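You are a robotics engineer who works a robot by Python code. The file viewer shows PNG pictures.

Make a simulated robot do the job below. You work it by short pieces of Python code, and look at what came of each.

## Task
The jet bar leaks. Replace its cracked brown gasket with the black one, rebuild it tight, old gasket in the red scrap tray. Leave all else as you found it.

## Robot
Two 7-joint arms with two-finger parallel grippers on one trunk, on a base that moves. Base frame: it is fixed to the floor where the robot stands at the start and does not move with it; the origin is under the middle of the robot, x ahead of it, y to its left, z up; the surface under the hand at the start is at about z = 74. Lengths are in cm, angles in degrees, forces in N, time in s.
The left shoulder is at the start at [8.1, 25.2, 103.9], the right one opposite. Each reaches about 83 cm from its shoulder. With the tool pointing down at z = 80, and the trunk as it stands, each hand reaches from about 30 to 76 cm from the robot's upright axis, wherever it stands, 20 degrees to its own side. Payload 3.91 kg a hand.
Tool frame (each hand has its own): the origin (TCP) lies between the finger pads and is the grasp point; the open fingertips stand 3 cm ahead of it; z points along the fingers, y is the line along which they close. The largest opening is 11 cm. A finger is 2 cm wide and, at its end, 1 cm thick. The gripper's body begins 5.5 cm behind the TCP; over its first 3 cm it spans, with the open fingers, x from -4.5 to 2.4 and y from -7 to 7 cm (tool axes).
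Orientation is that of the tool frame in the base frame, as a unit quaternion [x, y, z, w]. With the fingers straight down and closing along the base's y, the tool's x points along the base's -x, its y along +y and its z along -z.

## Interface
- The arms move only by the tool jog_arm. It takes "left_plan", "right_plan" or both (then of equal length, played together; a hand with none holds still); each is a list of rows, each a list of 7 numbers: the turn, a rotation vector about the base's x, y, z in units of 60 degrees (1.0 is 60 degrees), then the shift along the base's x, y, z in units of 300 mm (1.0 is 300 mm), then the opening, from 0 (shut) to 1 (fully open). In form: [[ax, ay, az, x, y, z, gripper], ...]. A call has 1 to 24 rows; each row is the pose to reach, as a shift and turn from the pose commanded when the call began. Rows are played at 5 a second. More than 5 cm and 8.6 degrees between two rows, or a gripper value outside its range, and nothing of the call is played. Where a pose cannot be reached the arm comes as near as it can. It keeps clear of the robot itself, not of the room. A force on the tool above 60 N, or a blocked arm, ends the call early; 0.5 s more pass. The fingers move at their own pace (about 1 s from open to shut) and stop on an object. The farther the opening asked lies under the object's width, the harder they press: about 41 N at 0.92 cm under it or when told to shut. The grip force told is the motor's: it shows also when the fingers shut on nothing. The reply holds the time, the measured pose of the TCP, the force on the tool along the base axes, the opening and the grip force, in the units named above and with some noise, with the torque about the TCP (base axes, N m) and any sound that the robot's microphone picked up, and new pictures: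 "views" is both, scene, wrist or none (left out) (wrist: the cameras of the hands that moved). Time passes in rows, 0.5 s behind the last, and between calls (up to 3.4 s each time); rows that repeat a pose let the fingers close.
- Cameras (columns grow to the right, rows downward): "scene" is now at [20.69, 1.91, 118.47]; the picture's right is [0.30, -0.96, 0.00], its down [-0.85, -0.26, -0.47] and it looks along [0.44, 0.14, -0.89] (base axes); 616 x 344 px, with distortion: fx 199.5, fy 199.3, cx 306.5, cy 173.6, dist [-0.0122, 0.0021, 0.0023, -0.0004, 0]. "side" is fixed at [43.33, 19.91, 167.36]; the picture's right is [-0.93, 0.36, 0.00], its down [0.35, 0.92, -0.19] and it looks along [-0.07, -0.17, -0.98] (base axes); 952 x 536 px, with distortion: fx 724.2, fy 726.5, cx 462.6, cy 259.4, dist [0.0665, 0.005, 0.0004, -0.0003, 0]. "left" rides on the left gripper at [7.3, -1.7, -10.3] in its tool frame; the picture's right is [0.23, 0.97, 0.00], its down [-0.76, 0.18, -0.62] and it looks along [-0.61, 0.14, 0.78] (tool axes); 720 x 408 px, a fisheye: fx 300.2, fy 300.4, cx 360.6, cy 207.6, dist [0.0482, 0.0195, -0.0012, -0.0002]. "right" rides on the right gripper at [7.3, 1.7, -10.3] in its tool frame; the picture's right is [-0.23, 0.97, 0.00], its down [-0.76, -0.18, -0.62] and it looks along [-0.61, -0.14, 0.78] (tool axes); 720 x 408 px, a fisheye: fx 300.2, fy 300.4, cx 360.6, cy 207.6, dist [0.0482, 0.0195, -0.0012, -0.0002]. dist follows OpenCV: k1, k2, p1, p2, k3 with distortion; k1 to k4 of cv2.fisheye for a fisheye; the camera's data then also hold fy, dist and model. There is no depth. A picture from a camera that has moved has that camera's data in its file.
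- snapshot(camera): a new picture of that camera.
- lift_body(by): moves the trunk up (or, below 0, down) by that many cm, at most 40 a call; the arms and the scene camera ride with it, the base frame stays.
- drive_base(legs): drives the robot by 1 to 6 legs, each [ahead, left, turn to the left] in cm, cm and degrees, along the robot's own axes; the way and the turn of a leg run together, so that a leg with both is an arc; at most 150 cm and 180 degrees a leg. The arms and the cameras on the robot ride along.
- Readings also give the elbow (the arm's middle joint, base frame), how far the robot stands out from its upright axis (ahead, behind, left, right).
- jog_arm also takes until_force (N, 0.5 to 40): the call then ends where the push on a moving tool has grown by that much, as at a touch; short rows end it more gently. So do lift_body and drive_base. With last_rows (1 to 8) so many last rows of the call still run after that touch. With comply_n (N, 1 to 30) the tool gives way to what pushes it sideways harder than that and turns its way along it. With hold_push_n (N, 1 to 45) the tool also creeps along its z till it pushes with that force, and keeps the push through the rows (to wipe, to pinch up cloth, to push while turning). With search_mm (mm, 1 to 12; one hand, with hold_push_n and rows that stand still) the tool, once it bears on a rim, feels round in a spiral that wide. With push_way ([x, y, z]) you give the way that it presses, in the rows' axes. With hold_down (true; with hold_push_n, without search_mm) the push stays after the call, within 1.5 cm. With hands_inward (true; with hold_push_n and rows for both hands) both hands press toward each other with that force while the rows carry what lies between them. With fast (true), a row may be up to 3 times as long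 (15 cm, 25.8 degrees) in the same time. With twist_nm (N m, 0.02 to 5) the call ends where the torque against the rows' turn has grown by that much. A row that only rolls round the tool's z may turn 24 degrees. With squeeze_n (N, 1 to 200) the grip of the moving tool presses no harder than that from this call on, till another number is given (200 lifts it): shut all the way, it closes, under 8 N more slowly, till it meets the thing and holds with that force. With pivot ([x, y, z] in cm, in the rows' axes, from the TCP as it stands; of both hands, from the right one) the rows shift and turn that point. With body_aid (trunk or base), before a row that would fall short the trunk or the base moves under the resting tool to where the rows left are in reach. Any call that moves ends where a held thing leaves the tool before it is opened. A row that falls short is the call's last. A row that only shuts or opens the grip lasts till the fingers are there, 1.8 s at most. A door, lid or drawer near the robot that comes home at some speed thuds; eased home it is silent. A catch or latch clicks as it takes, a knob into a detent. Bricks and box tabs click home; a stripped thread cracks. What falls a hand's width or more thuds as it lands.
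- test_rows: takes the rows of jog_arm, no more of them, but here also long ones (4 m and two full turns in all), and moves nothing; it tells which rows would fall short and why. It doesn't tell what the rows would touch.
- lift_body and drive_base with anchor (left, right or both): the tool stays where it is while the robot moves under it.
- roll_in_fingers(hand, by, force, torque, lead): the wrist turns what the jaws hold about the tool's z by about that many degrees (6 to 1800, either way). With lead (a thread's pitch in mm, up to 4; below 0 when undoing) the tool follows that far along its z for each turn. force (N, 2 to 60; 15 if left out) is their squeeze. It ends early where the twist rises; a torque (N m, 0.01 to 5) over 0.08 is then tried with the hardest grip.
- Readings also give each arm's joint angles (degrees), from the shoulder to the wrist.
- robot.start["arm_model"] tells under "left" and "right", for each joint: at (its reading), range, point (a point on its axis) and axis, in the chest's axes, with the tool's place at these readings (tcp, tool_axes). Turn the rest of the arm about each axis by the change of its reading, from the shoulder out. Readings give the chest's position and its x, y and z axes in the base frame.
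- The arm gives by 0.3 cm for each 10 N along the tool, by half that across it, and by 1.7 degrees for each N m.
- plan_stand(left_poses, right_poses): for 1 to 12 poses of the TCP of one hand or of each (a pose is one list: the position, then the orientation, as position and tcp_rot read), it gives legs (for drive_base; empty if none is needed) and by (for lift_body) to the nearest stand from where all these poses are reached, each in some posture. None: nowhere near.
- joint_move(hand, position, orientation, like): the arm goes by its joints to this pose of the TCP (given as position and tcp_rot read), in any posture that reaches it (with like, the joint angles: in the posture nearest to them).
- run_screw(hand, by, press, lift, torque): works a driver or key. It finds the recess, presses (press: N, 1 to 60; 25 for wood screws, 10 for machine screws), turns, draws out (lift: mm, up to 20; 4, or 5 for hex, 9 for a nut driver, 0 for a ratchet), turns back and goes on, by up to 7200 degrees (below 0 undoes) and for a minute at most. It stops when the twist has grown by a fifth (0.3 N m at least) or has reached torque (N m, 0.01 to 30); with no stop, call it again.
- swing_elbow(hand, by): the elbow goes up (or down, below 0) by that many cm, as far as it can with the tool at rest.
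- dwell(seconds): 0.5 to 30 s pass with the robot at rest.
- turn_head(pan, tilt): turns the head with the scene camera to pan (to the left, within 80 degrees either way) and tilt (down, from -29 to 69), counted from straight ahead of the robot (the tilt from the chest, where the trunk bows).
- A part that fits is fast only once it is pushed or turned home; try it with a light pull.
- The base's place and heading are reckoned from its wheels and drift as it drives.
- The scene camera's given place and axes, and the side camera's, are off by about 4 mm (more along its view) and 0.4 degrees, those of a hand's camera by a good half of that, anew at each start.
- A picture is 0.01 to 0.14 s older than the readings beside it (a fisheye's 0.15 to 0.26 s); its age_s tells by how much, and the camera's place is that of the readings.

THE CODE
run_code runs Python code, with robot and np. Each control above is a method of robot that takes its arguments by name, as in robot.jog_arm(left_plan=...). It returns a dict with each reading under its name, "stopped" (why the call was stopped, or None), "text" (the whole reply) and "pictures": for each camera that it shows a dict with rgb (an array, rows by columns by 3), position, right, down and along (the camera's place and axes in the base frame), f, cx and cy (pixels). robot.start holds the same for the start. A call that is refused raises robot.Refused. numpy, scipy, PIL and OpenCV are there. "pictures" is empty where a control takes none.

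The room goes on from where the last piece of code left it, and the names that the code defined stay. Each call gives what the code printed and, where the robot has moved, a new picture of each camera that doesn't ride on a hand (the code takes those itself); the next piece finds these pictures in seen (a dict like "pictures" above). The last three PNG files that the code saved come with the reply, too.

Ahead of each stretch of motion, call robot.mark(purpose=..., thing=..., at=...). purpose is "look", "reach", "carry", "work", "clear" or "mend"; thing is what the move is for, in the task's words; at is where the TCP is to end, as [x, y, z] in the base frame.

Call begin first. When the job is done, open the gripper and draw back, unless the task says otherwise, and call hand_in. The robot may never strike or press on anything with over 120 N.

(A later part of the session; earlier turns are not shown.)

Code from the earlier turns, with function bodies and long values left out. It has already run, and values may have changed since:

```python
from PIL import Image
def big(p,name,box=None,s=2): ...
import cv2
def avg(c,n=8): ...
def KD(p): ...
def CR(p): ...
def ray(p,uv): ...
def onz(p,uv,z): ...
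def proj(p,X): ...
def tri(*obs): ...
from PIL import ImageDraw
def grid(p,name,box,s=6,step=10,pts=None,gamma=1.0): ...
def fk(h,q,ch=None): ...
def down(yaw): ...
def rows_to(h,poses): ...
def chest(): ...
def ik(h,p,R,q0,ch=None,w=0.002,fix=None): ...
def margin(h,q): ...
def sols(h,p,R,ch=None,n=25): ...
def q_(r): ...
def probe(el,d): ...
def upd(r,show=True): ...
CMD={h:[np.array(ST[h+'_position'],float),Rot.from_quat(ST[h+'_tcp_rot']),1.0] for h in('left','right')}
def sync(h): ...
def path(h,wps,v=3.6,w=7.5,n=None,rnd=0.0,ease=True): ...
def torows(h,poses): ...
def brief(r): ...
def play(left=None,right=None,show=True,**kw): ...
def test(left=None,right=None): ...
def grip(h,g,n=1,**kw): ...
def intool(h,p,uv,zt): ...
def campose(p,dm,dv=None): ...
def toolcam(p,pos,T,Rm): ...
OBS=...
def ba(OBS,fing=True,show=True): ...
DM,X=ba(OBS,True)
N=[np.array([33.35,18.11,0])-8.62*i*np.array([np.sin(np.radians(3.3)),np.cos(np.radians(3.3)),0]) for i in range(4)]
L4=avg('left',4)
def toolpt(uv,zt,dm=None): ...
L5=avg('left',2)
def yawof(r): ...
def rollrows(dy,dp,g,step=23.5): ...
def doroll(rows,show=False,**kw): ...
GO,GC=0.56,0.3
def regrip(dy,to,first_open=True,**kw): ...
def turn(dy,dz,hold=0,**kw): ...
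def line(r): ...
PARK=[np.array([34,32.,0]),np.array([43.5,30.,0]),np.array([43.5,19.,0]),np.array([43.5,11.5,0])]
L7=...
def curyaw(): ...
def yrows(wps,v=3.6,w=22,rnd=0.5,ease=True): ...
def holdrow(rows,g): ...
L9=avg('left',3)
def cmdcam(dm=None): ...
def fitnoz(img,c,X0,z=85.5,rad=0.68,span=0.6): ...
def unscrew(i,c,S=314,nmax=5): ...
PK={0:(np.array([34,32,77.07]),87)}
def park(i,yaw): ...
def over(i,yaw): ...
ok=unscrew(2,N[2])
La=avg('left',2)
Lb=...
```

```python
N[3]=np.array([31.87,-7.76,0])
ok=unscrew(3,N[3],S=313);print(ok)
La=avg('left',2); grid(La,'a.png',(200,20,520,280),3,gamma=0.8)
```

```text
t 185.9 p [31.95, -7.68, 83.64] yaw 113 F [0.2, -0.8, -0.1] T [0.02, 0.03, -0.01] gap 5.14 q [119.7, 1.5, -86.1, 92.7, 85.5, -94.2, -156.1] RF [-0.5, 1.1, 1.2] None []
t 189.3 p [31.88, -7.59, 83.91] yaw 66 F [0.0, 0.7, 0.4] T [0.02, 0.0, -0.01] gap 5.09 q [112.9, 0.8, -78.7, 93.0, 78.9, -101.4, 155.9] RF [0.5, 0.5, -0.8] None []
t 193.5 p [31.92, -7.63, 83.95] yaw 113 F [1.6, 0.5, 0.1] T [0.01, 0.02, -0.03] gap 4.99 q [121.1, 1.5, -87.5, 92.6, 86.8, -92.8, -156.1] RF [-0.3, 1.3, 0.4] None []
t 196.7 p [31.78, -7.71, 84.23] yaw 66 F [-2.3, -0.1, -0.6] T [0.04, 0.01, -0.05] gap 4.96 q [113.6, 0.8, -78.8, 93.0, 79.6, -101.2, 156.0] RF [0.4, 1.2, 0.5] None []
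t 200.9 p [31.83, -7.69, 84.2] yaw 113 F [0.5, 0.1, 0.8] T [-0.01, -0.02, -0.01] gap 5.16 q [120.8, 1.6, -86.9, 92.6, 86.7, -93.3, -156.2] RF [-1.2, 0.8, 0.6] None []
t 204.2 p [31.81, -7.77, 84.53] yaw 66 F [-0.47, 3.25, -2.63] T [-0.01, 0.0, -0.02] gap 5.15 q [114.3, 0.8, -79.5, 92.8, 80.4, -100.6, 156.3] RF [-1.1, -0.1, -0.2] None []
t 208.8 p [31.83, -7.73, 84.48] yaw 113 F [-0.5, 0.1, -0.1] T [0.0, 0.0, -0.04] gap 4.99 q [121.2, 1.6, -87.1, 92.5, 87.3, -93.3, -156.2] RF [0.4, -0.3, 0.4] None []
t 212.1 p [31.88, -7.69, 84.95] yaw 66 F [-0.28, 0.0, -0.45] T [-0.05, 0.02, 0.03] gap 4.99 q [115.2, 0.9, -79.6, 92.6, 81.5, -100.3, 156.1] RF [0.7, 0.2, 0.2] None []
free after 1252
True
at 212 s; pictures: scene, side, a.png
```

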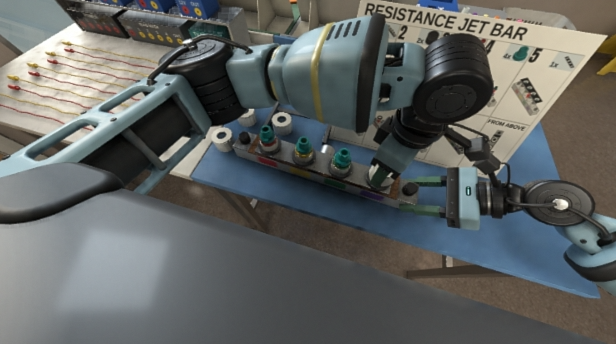

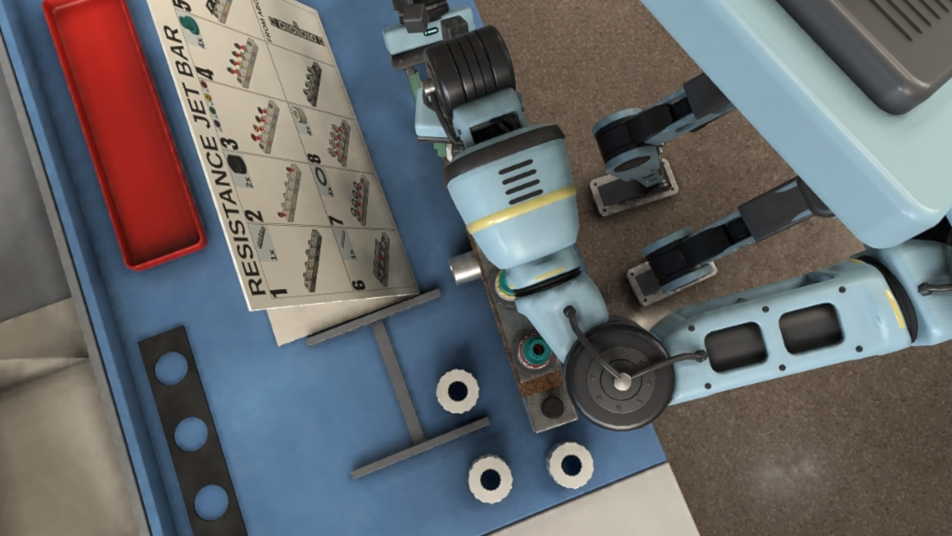

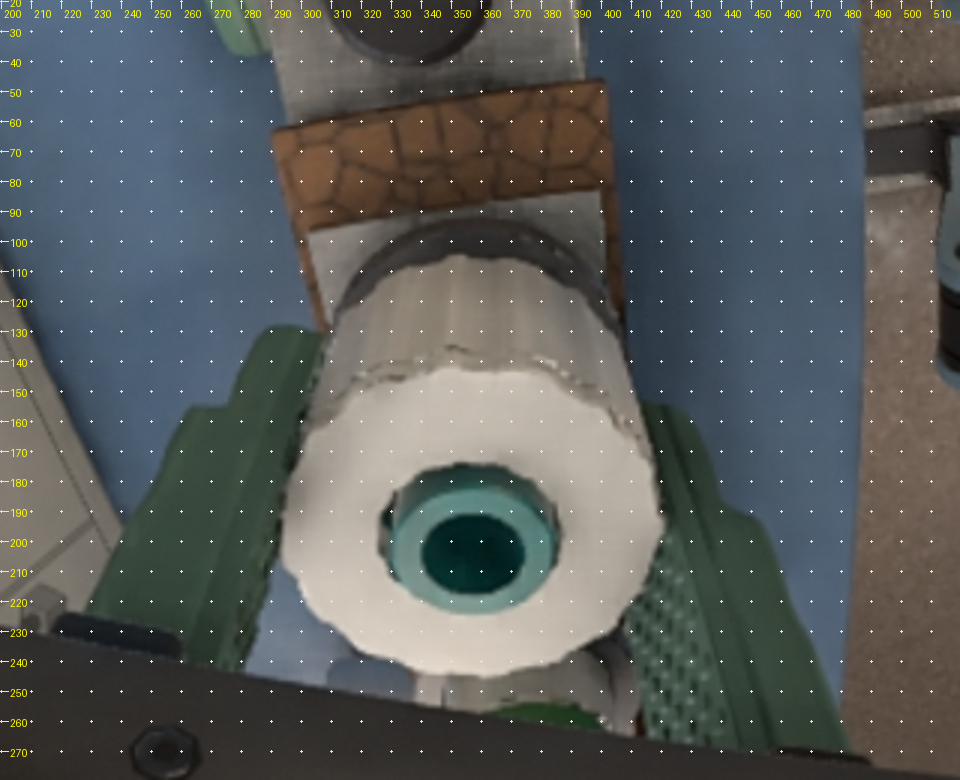

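```python
PARK[3]=np.array([42.5,12.0,0])
MID=(N[0]+N[1]+N[2]+N[3])/4; U=(N[0]-N[3])/np.linalg.norm(N[0]-N[3]);W=np.array([U[1],-U[0],0]);YB=-np.degrees(np.arcsin(U[0]));print(MID,YB,np.linalg.norm(N[0]-N[3])/3)
if park(3,84):
    p=CMD['left'][0].copy()
    robot.mark(purpose='reach',thing='clamp plate of the jet bar',at=list(MID+[0,0,81.7]))
    rows=yrows([([p[0],p[1],86],84,0.66),([39,9.5,90.5],85,0.7),(MID+[0,0,90.5],90+YB,0.75)],w=8,v=3.2)
    print(robot.test_rows(left_plan=rows)['text'])
    r=doroll(rows);line(r)
    Lc=avg('left',6);grid(Lc,'a.png',(230,0,490,270),6,gamma=0.7)
    Cc=avg('scene',6);grid(Cc,'b.png',(220,110,430,220),7,gamma=0.8)
    Rc=avg('right',4);big(Rc,'c.png')
```

```text
[32.58  5.18  0.  ] -3.274272279108519 8.637433389355634
t 215.1 p [42.43, 12.2, 78.14] yaw 84 F [-0.3, -0.1, 0.1] T [0.0, -0.04, 0.01] gap 4.99 q [112.0, 28.7, -84.2, 92.7, 79.5, -90.4, 147.6] RF [0.7, 0.3, -0.9] None []
t=216.5 stopped=stopped in row 4 (left hand): the force on the tool changed by as much as was asked; the commanded pose now lies on the row's line, as far along as the tool got
left p=[42.62, 12.14, 77.51] yaw=84.0 z=[0.006, -0.003, -1.0] F=[0.2, 0.5, 1.4] T=[0.01, -0.02, 0.03] gap=4.99 grip=40.9 q=[111.2, 28.4, -84.3, 92.3, 78.8, -89.9, 147.4]
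right p=[31.45, -16.57, 78.0] yaw=-93.2 z=[0.045, 0.819, -0.572] F=[0.2, 0.9, -0.5] T=[0.09, -0.01, 0.06] gap=5.39 grip=41.0 q=[82.0, 64.3, -67.2, 117.9, -68.8, 44.0, -56.8]
left joints allow a turn about the tool's z of: [320.0, -20.0]
stopped in row 4 (left hand): the force on the tool changed by as much as was asked; the commanded pose now lies on the row's line, as far along as the tool got
[42.62, 12.14, 77.51]
t 217.1 p [42.61, 12.15, 77.5] yaw 84 F [-0.15, 0.3, 0.5] T [0.01, -0.01, 0.0] gap 6.79 q [111.2, 28.4, -84.3, 92.3, 78.8, -89.9, 147.5] RF [0.7, -0.2, -0.6] None []
every row is in reach
t 219.4 p [32.54, 5.3, 90.31] yaw 87 F [0.1, 0.8, 0.2] T [0.03, 0.0, -0.01] gap 8.21 q [136.8, 23.3, -94.9, 109.5, 101.2, -86.6, 172.0] RF [-1.1, 0.4, 1.3] None []
at 219 s; pictures: scene, side, a.png, b.png, c.png
```

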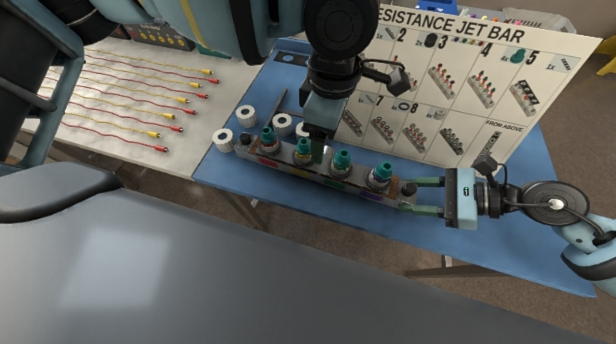

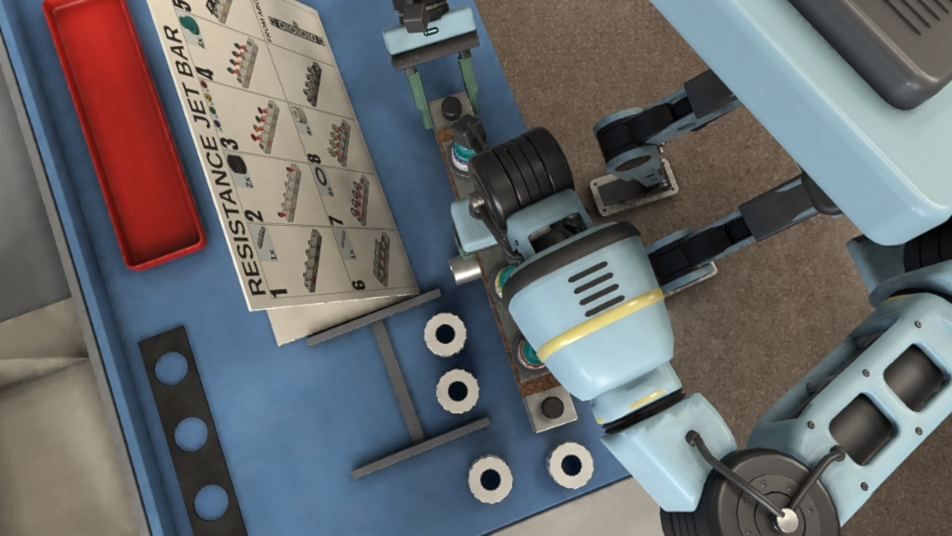

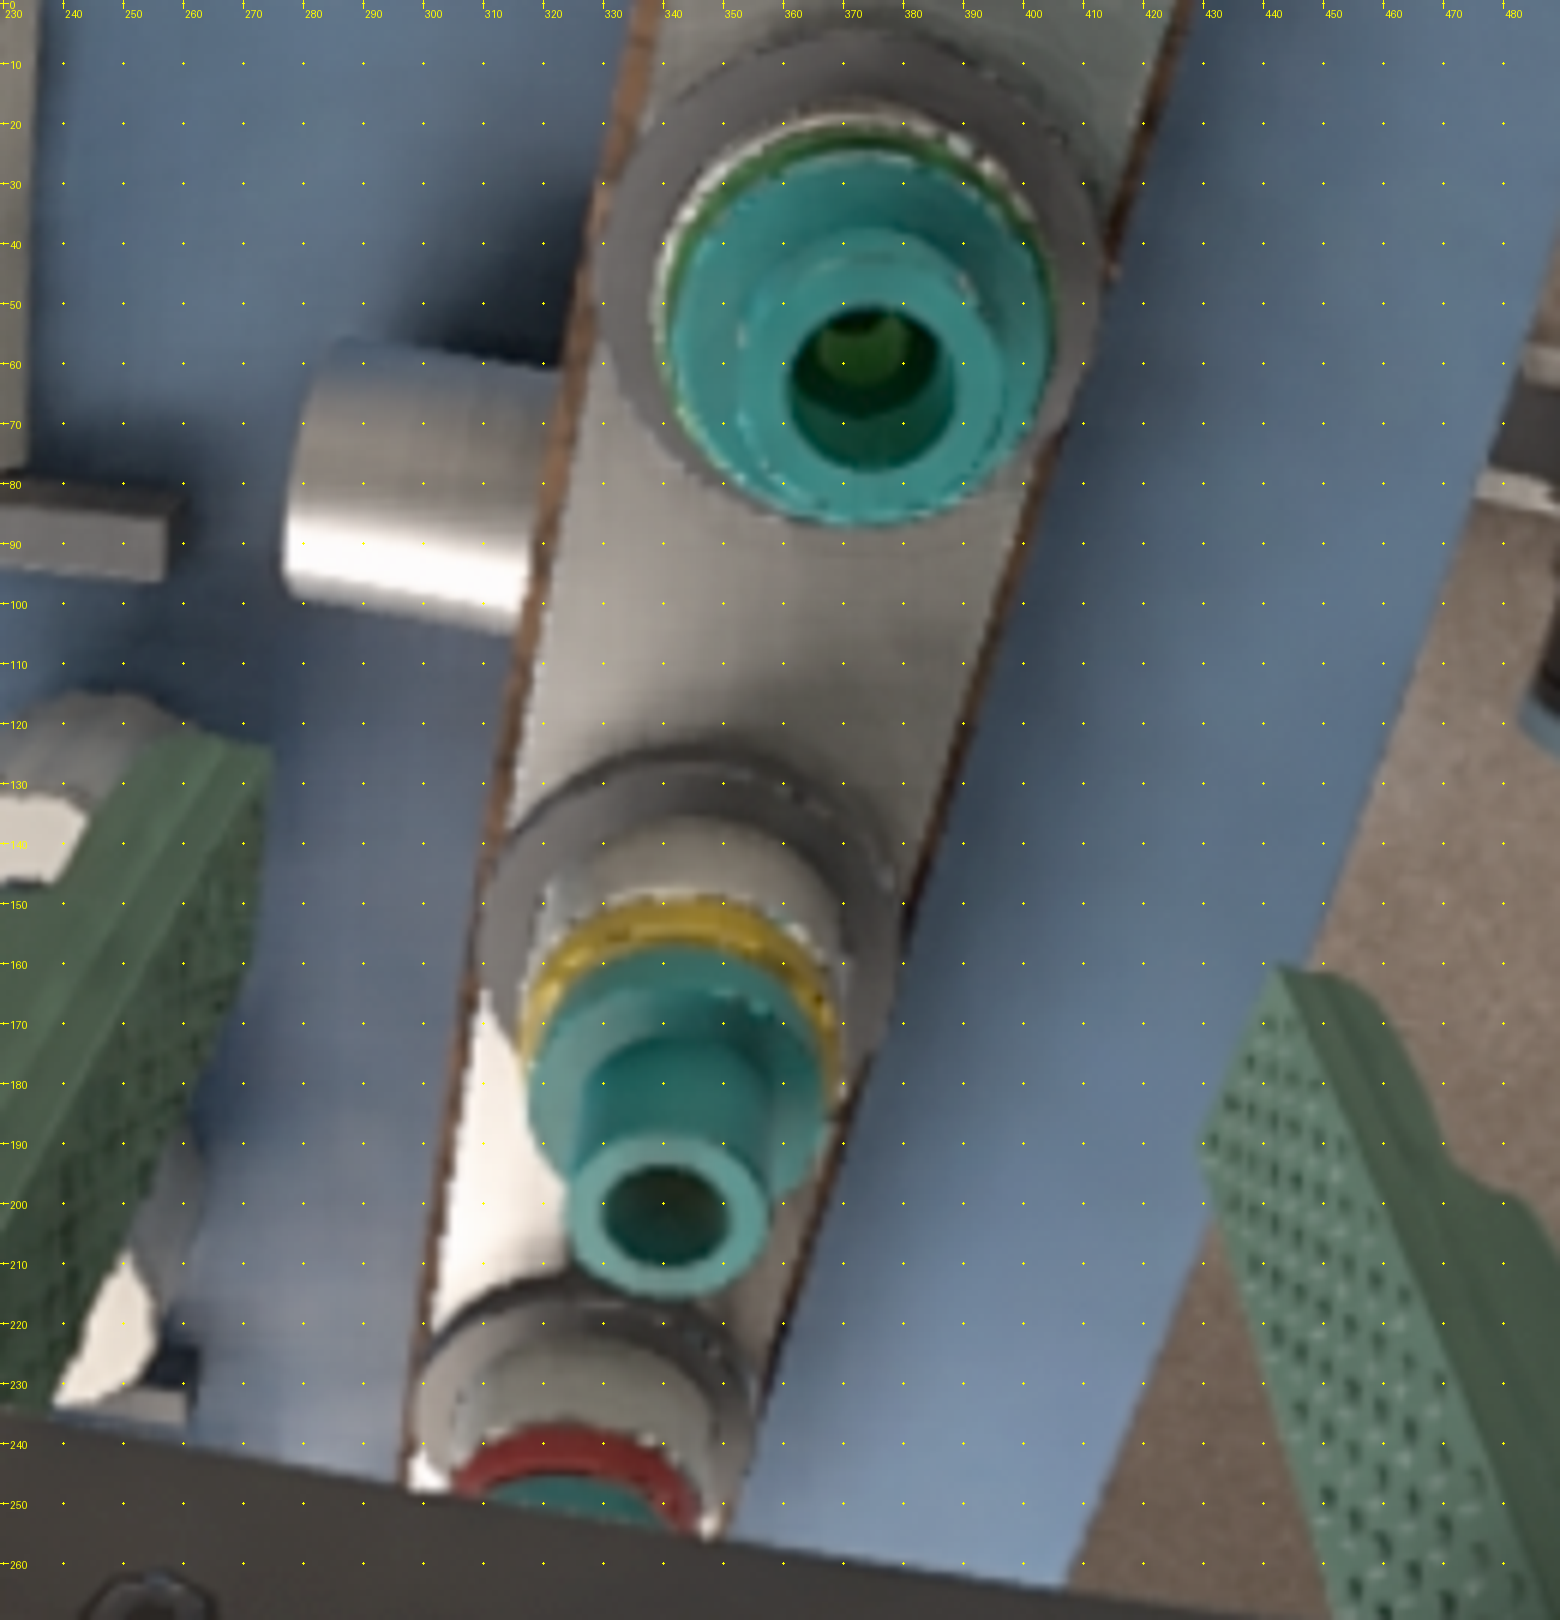

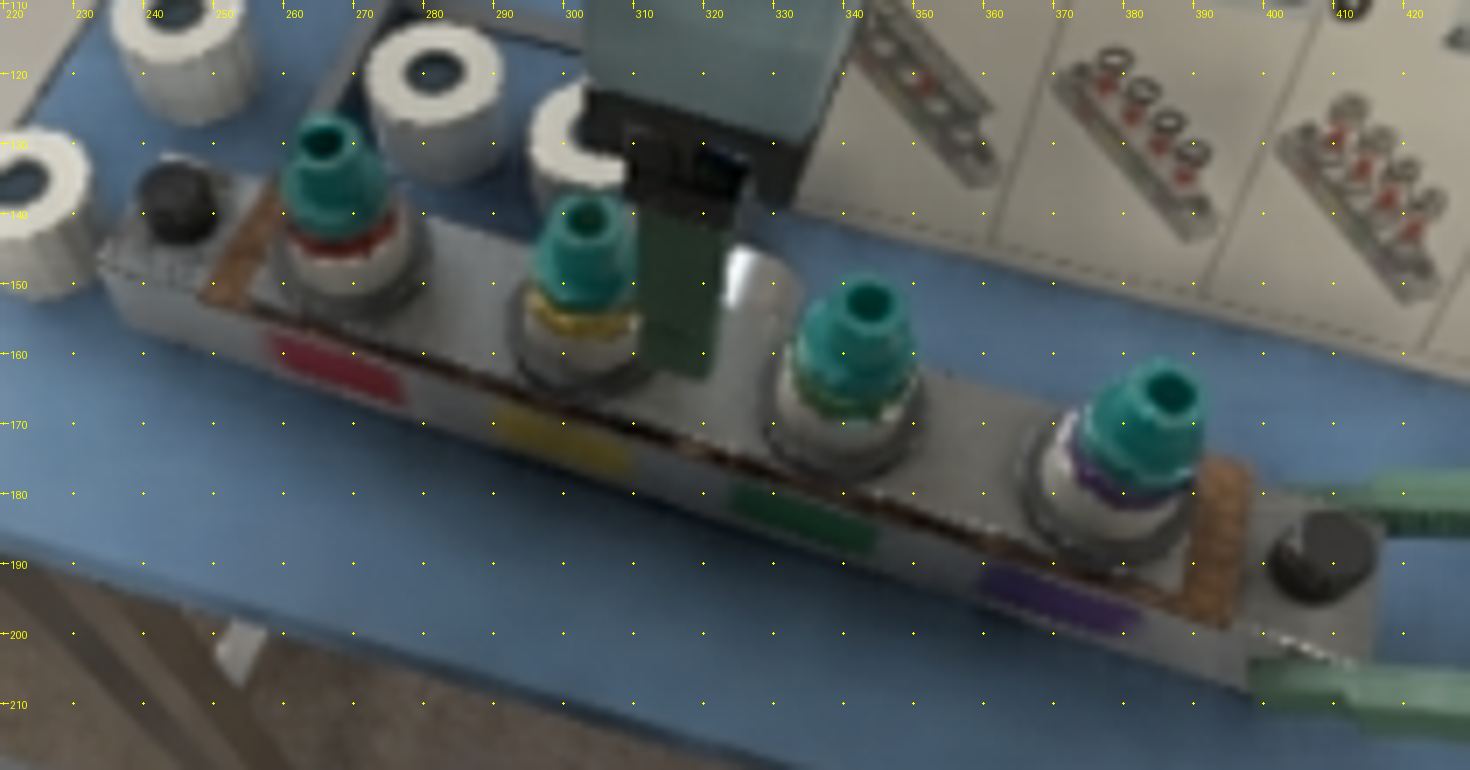

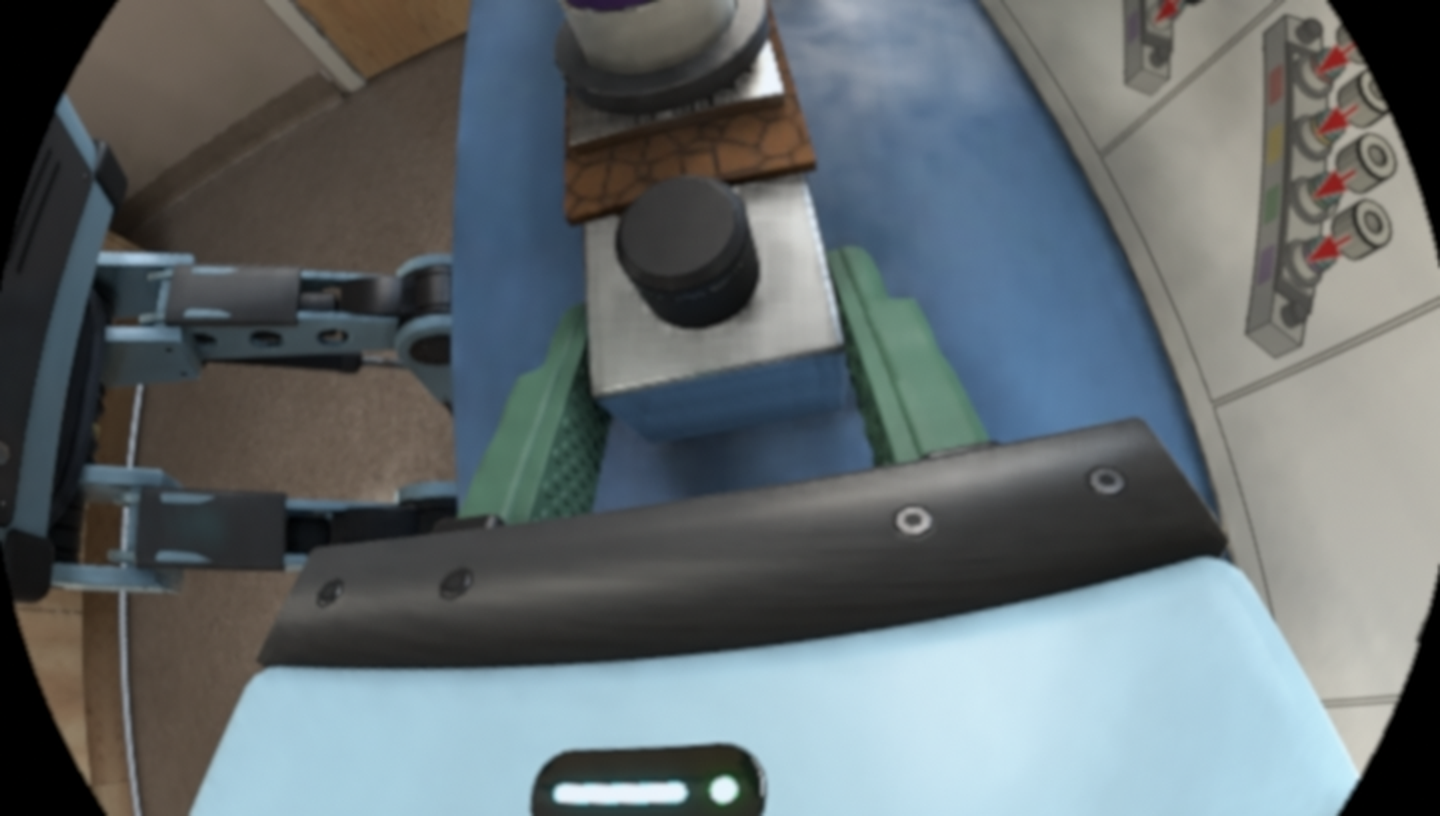

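```python
def ortho(img,c,O,z,ur,wr,s=40,name=None,gamma=0.75,Uv=None,marks=True):
    Uv=U if Uv is None else Uv;Wv=np.array([Uv[1],-Uv[0],0])
    us=np.arange(ur[0],ur[1],1/s);ws=np.arange(wr[0],wr[1],1/s)
    uu,ww=np.meshgrid(us,ws)
    P3=np.array([O[0],O[1],z])+uu[...,None]*Uv+ww[...,None]*Wv
    uv=proj(c,P3.reshape(-1,3)).reshape(*uu.shape,2).astype(np.float32)
    o=cv2.remap(img,uv[...,0],uv[...,1],cv2.INTER_CUBIC)
    if name:
        im=Image.fromarray((255*(o/255.)**gamma).astype(np.uint8));d=ImageDraw.Draw(im)
        for u in range(int(np.ceil(ur[0])),int(np.ceil(ur[1]))):
            d.text(((u-ur[0])*s+2,0),str(u),fill='yellow')
            for w in range(int(np.ceil(wr[0])),int(np.ceil(wr[1]))):
                X_,Y_=(u-ur[0])*s,(w-wr[0])*s;d.ellipse([X_-1,Y_-1,X_+1,Y_+1],fill='yellow')
        for w in range(int(np.ceil(wr[0])),int(np.ceil(wr[1]))): d.text((0,(w-wr[0])*s),str(w),fill='yellow')
        im.save(name)
    return o,us,ws
OBS+= [(L4,dict(n1=(356.7,229.3),gn=(317.7,44),gf=(439,74.5),pn=(317,85),pf=(422.5,110),rest=(502,61))),
       (L5,dict(n1=(356.5,229.3),gf=(450,92),pn=(333,78),pf=(428.7,123))),
       (L7,dict(cf=(310.5,52),cn=(451,87))),
       (L9,dict(n2=(358.7,145.7),n3=(497.5,44.5))),
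       (Lc,dict(n3=(375,64.3),n2=(340.5,202))),
       (Lb,dict(n4=(354,145),n3=(273.3,234.3),grf=(368,26.5),grn=(430.5,83.3),prf=(353.7,52),prn=(410.3,100))),
       (La,dict(grf=(290.5,62.3),grn=(401,45.5),prf=(302.3,96.7),prn=(399,83),n4=(357.3,204)))]
DM2,X=ba(OBS,True)
c=cmdcam()
print([fitnoz(Lc['rgb'],c,N[i]) for i in(1,2)])
ortho(Lc['rgb'],c,MID,79.1,(-8,8),(-4,4),100,'a.png');
```

```text
cost 115.8515207578312 mount [ 0.1   0.17  0.23  0.24  0.42 -0.15] finger [0.95 0.11 2.83]
[[ 0.03 -0.04 -0.02 -0.01  0.01  0.1 ]
 [-0.09  0.03  0.04 -0.06  0.23  0.13]
 [-0.07 -0.02  0.09  0.01  0.08  0.21]
 [ 0.06  0.06 -0.06 -0.01  0.13  0.06]
 [ 0.08 -0.08 -0.03 -0.03 -0.4  -0.48]
 [ 0.02  0.06  0.02  0.04 -0.01 -0.  ]
 [ 0.04 -0.   -0.09  0.04 -0.05  0.12]
 [-0.01 -0.07 -0.02 -0.07  0.01 -0.06]
 [-0.05  0.06  0.05  0.1   0.02  0.12]
 [-0.01 -0.01  0.02 -0.    0.03 -0.08]]
cf [36.36 27.11 78.46]
cn [31.16 27.41 78.39]
gf [36.54 22.7  78.6 ]
gn [30.53 23.   78.65]
grf [ 34.36 -12.6   79.72]
grn [ 28.79 -12.31  79.86]
n1 [33.29 18.18 85.73]
n2 [32.78  9.53 85.62]
n3 [32.26  0.92 85.7 ]
n4 [31.8  -7.83 86.05]
pf [36.08 20.88 79.29]
plug [33.64 24.91 80.47]
pn [30.8  21.13 79.48]
prf [ 34.14 -10.79  80.2 ]
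prn [ 29.18 -10.53  80.22]
rest [41.44 23.88 74.84]
[(array([32.89,  9.68, 85.5 ]), np.float64(0.6938079866750626), np.float64(0.952953561260318)), (array([32.44,  0.86, 85.5 ]), np.float64(0.7057348569689097), np.float64(0.9442550973698643))]
at 219 s; pictures: a.png
```

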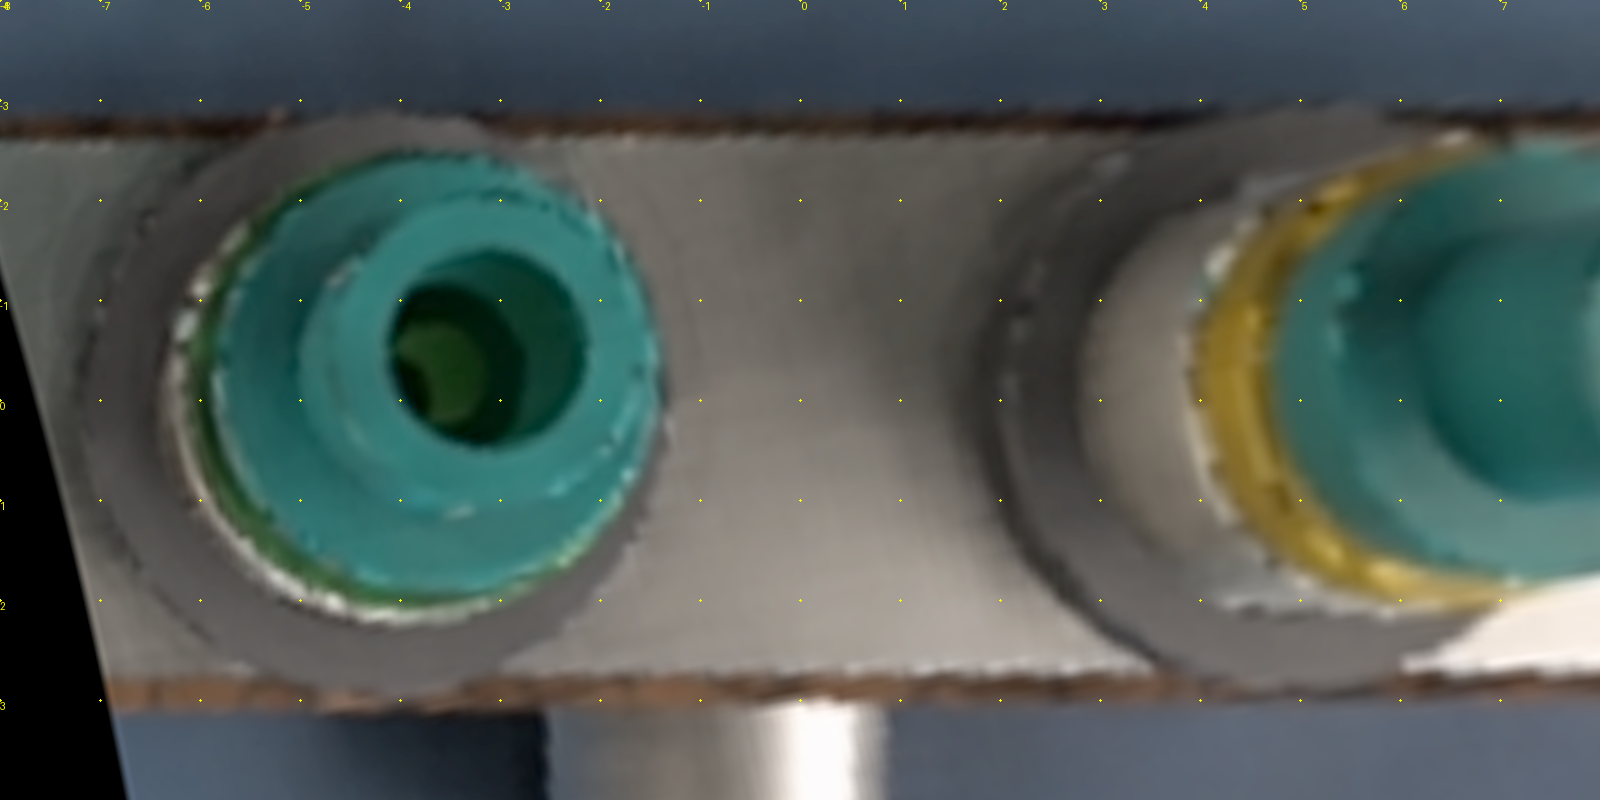

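```python
g=MID+[0,0,83.0]
r=doroll(yrows([(g,None,0.52)],v=2.5));line(r)
Ld=avg('left',4);grid(Ld,'a.png',(270,60,460,220),8,gamma=0.7)
ortho(Ld['rgb'],cmdcam(),MID,79.3,(-4,4),(-4,4),150,'b.png');
```

```text
t 220.6 p [32.63, 5.38, 82.94] yaw 87 F [0.1, -0.6, 0.1] T [0.03, 0.0, 0.02] gap 5.71 q [137.7, 21.3, -108.2, 110.3, 97.7, -73.6, 172.5] RF [0.9, -0.7, 1.1] None []
at 221 s; pictures: scene, side, a.png, b.png
```

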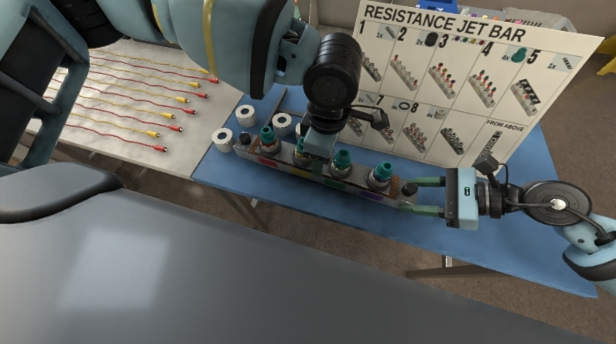

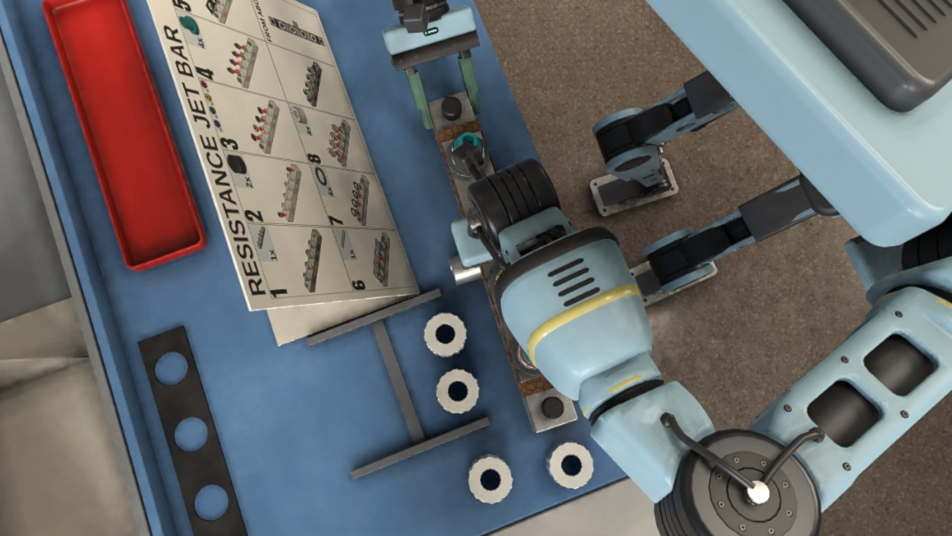

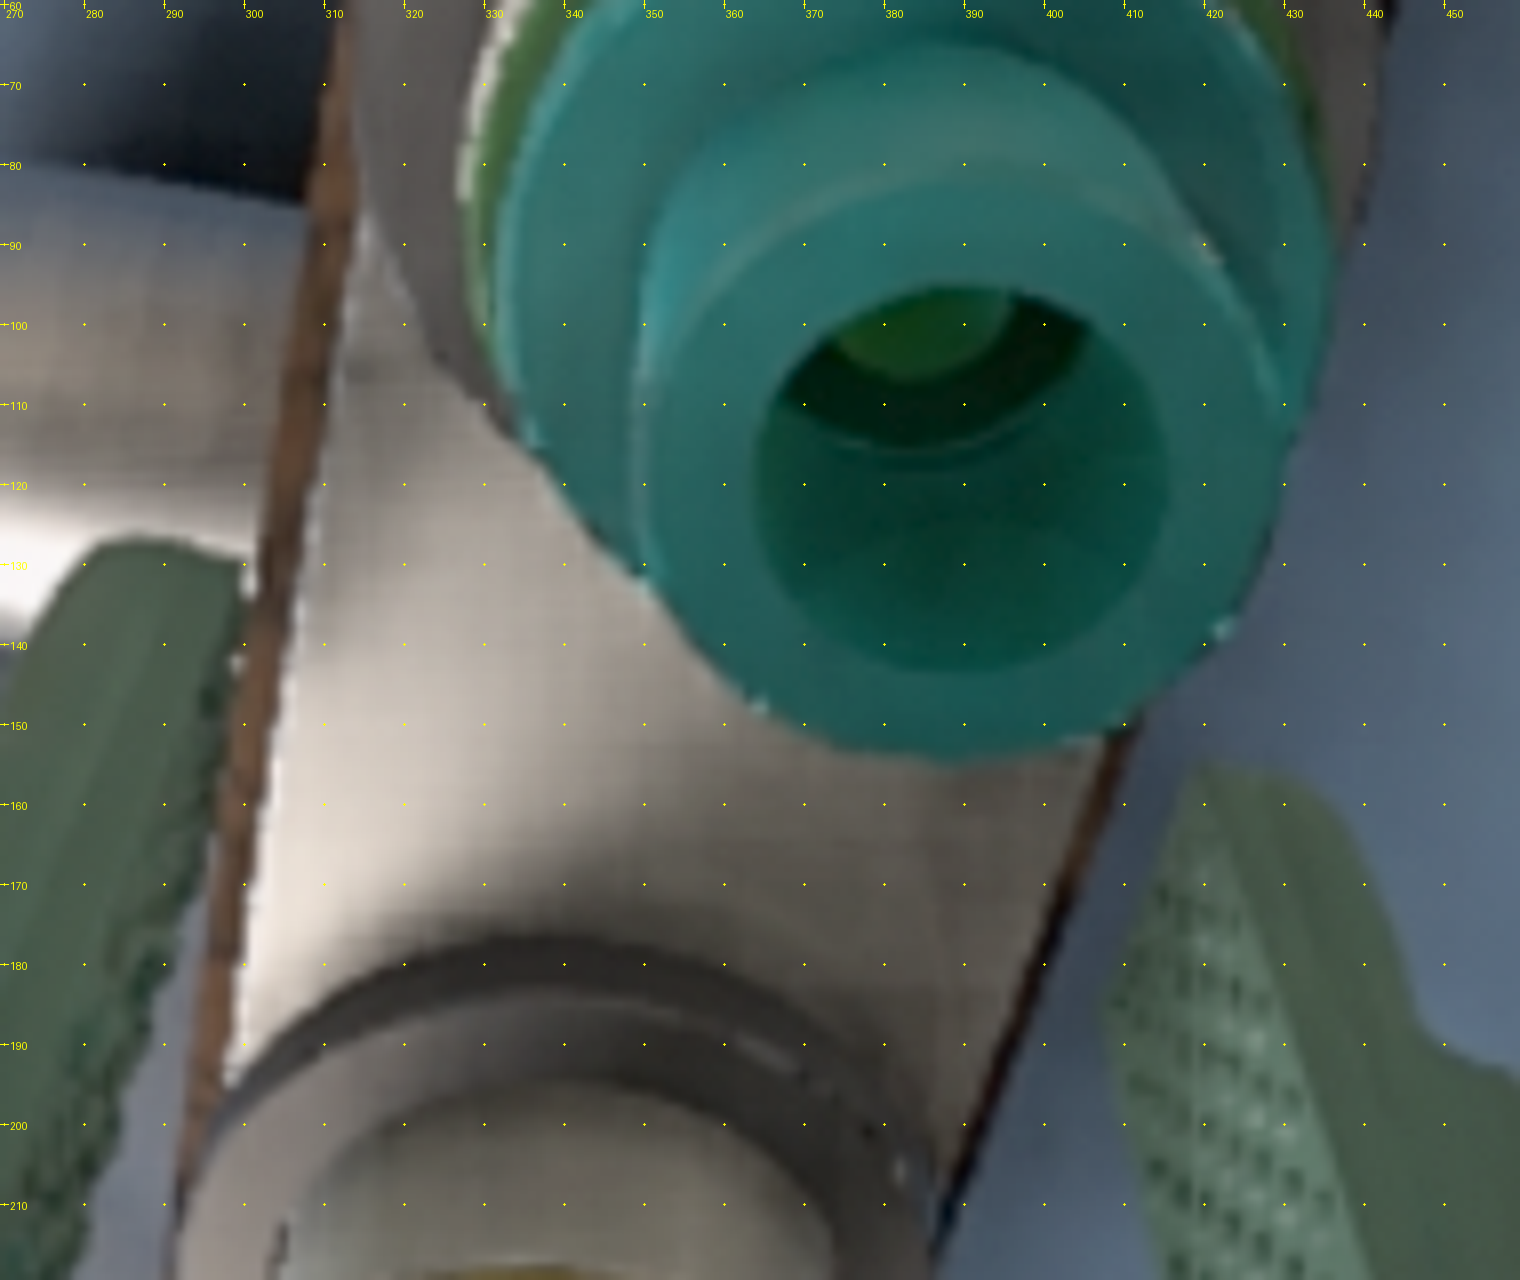

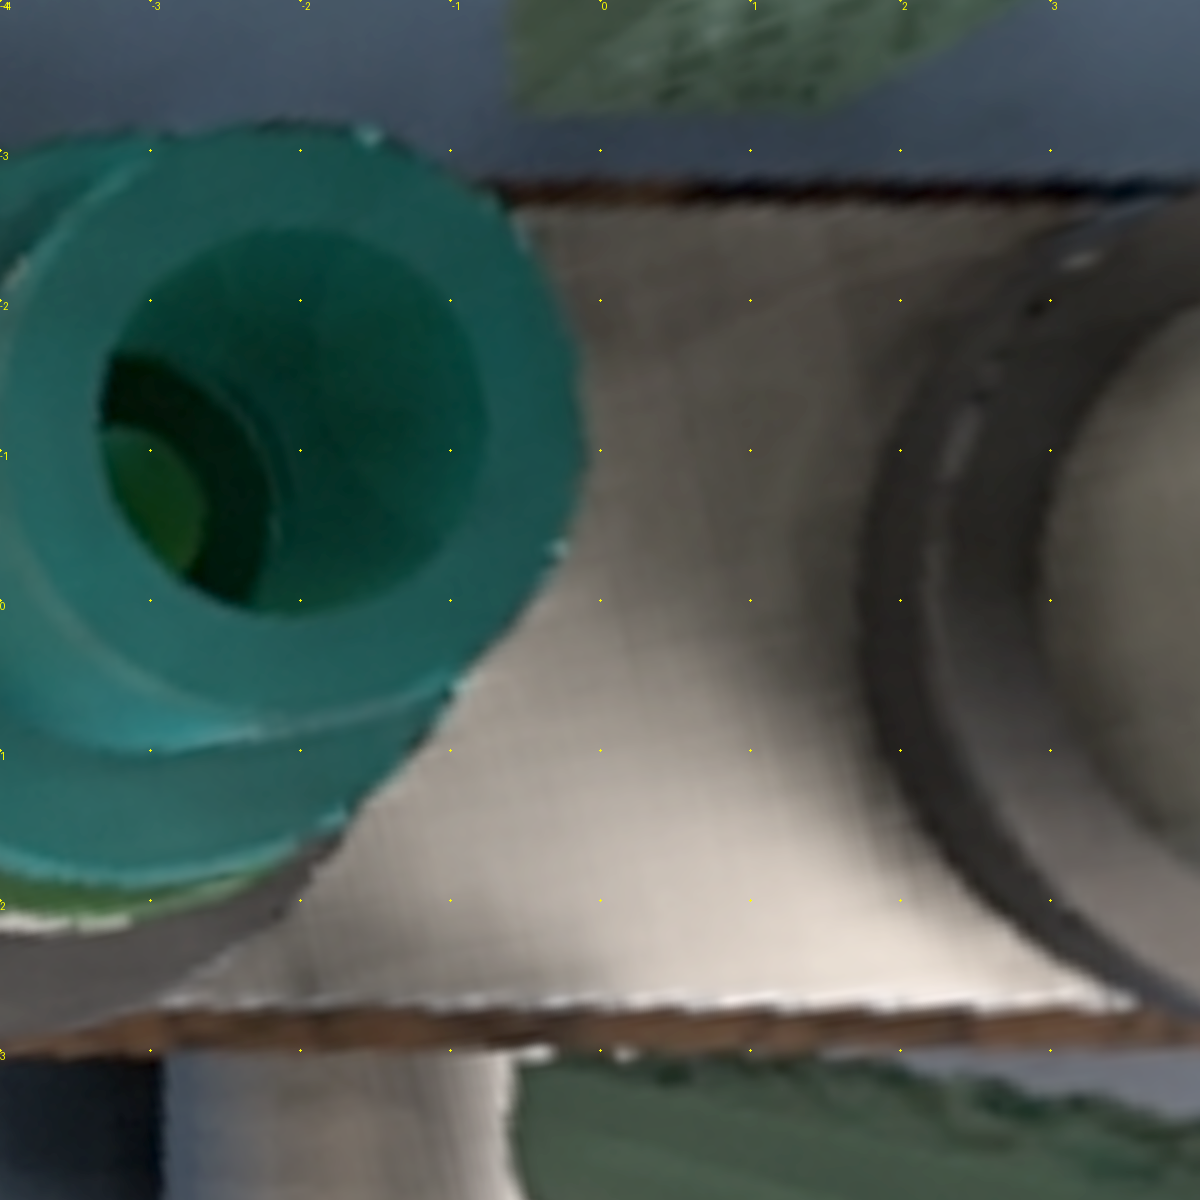

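```python
g=MID+0.06*W
rows=yrows([(g+[0,0,82.75],None,0.505)],v=0.3,ease=False)
rows+=[rows[-1][:5]+[float((z-83.0)/30),0.505] for z in np.arange(82.6,81.3,-0.13)]
r=doroll(rows,until_force=2.0);line(r)
Le=avg('left',4);grid(Le,'a.png',(270,60,460,220),8,gamma=0.7)
```

```text
t=222.7 stopped=stopped in row 8 (left hand): the force on the tool changed by as much as was asked; the commanded pose now lies on the row's line, as far along as the tool got
left p=[32.76, 5.33, 81.86] yaw=86.5 z=[0.003, 0.003, -1.0] F=[-0.3, 0.3, -0.5] T=[0.0, 0.02, -0.02] gap=5.59 grip=0.1 q=[138.4, 20.8, -109.8, 110.0, 97.9, -72.0, 172.3]
right p=[31.45, -16.57, 78.0] yaw=-93.2 z=[0.045, 0.819, -0.572] F=[0.7, 0.2, 0.2] T=[0.02, 0.01, 0.08] gap=5.39 grip=40.8 q=[83.0, 64.7, -67.6, 118.4, -68.6, 44.0, -56.3]
left joints allow a turn about the tool's z of: [340.0, 0.0]
stopped in row 8 (left hand): the force on the tool changed by as much as was asked; the commanded pose now lies on the row's line, as far along as the tool got
t 222.7 p [32.76, 5.33, 81.86] yaw 87 F [-0.3, 0.3, -0.5] T [0.0, 0.02, -0.02] gap 5.59 q [138.4, 20.8, -109.8, 110.0, 97.9, -72.0, 172.3] RF [0.7, 0.2, 0.2] stopped in row 8 (left hand): the force on the tool changed by as much as was asked; the commanded pose now lies on the row's line, as far along as the tool got []
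at 223 s; pictures: scene, side, a.png
```

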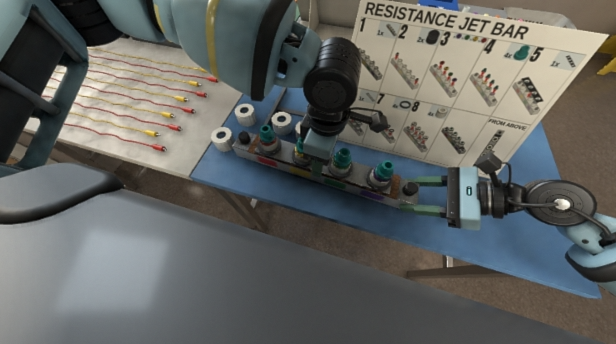

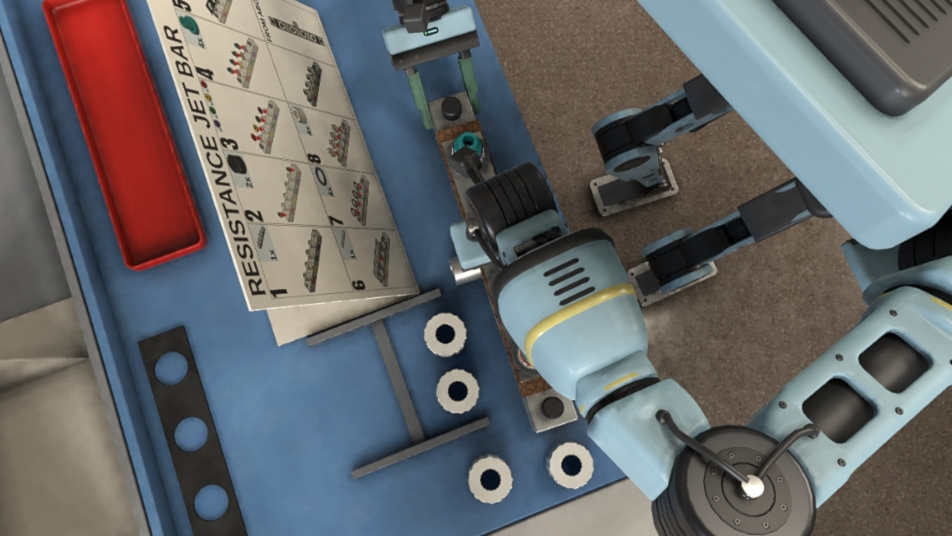

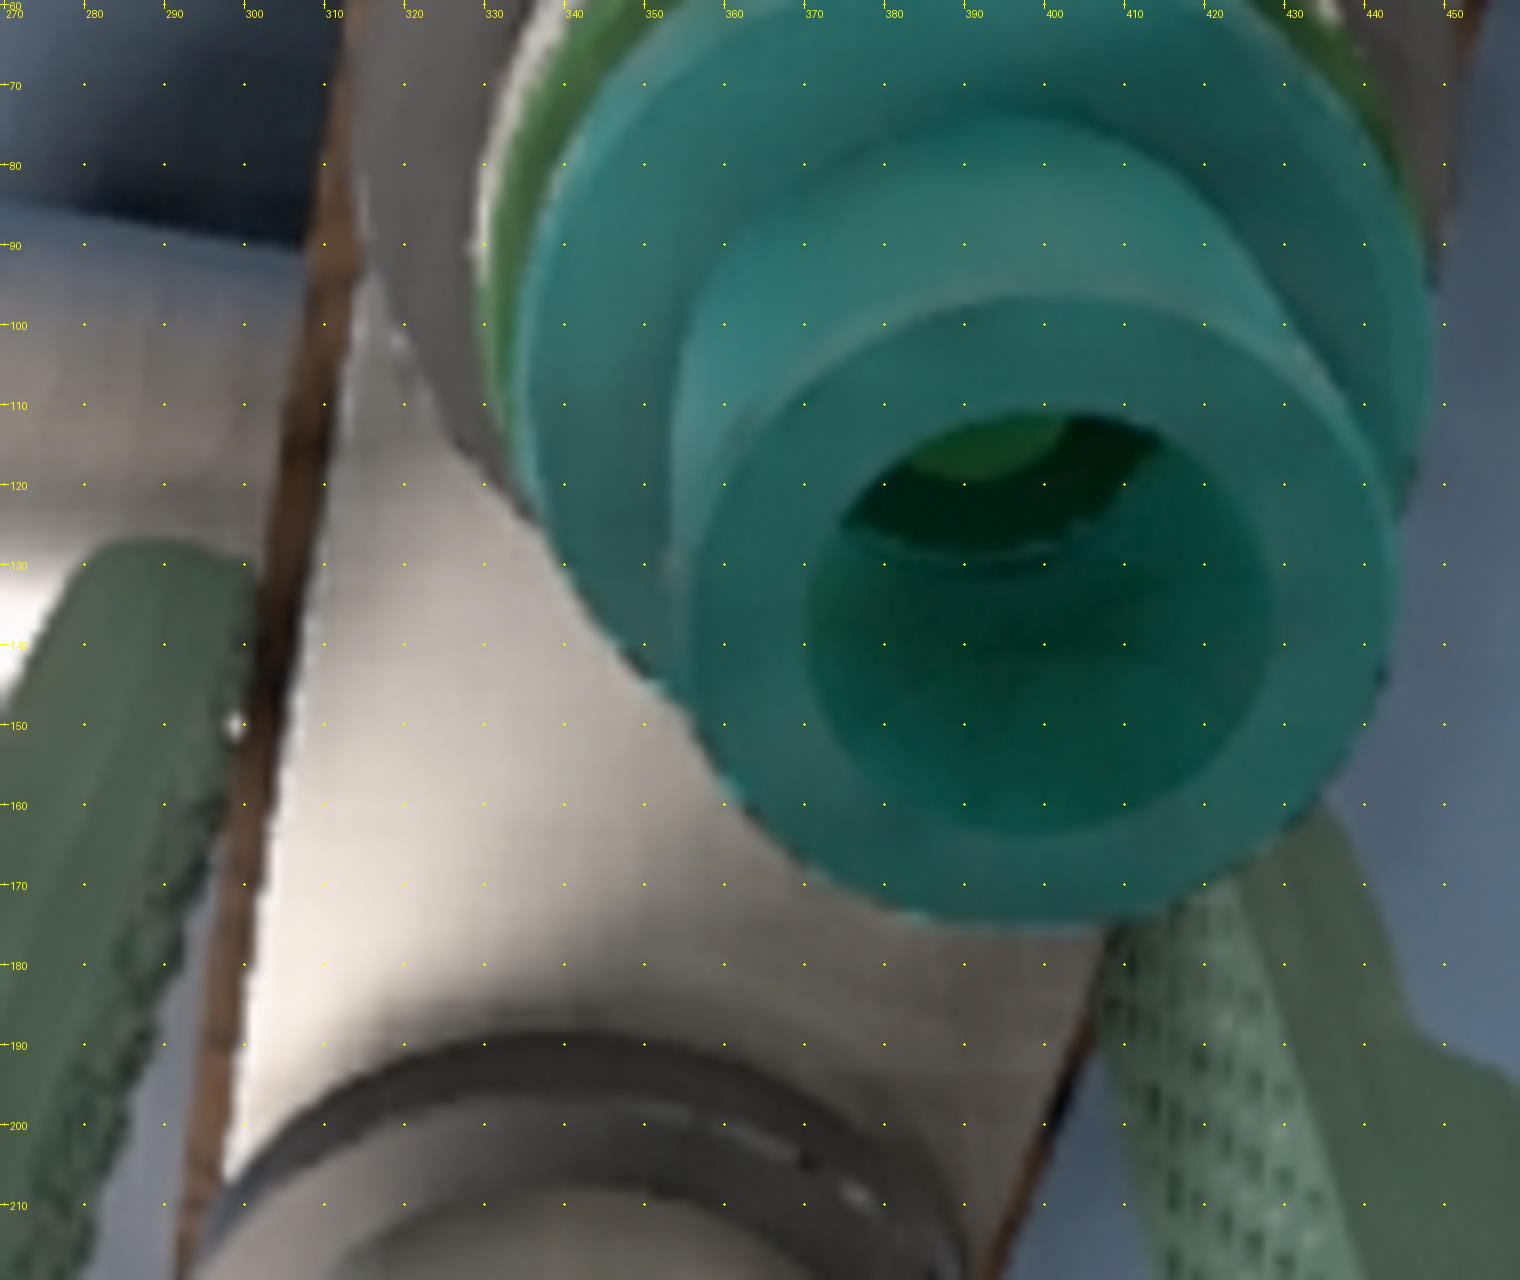

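```python
CMD['left'][0][:2]=g[:2];CMD['left'][1]=down(90+YB)
rows=[[0,0,0]+list(map(float,(-0.08*W+[0,0,0.02])/30))+[0.505]];rows+=[holdrow(rows,GC)];rows+=[rows[-1]]*2
r=doroll(rows);line(r)
Le=avg('left',4);grid(Le,'a.png',(270,60,460,220),6,gamma=0.7)
Re=avg('right',4);grid(Re,'b.png',(250,0,450,130),6,gamma=0.8)
```

```text
t 223.7 p [32.79, 5.28, 81.94] yaw 87 F [0.14, 0.56, 0.27] T [0.01, -0.01, -0.03] gap 5.15 q [138.5, 20.8, -109.8, 110.2, 97.8, -72.0, 172.5] RF [0.4, -0.6, 0.0] None []
at 224 s; pictures: scene, side, a.png, b.png
```

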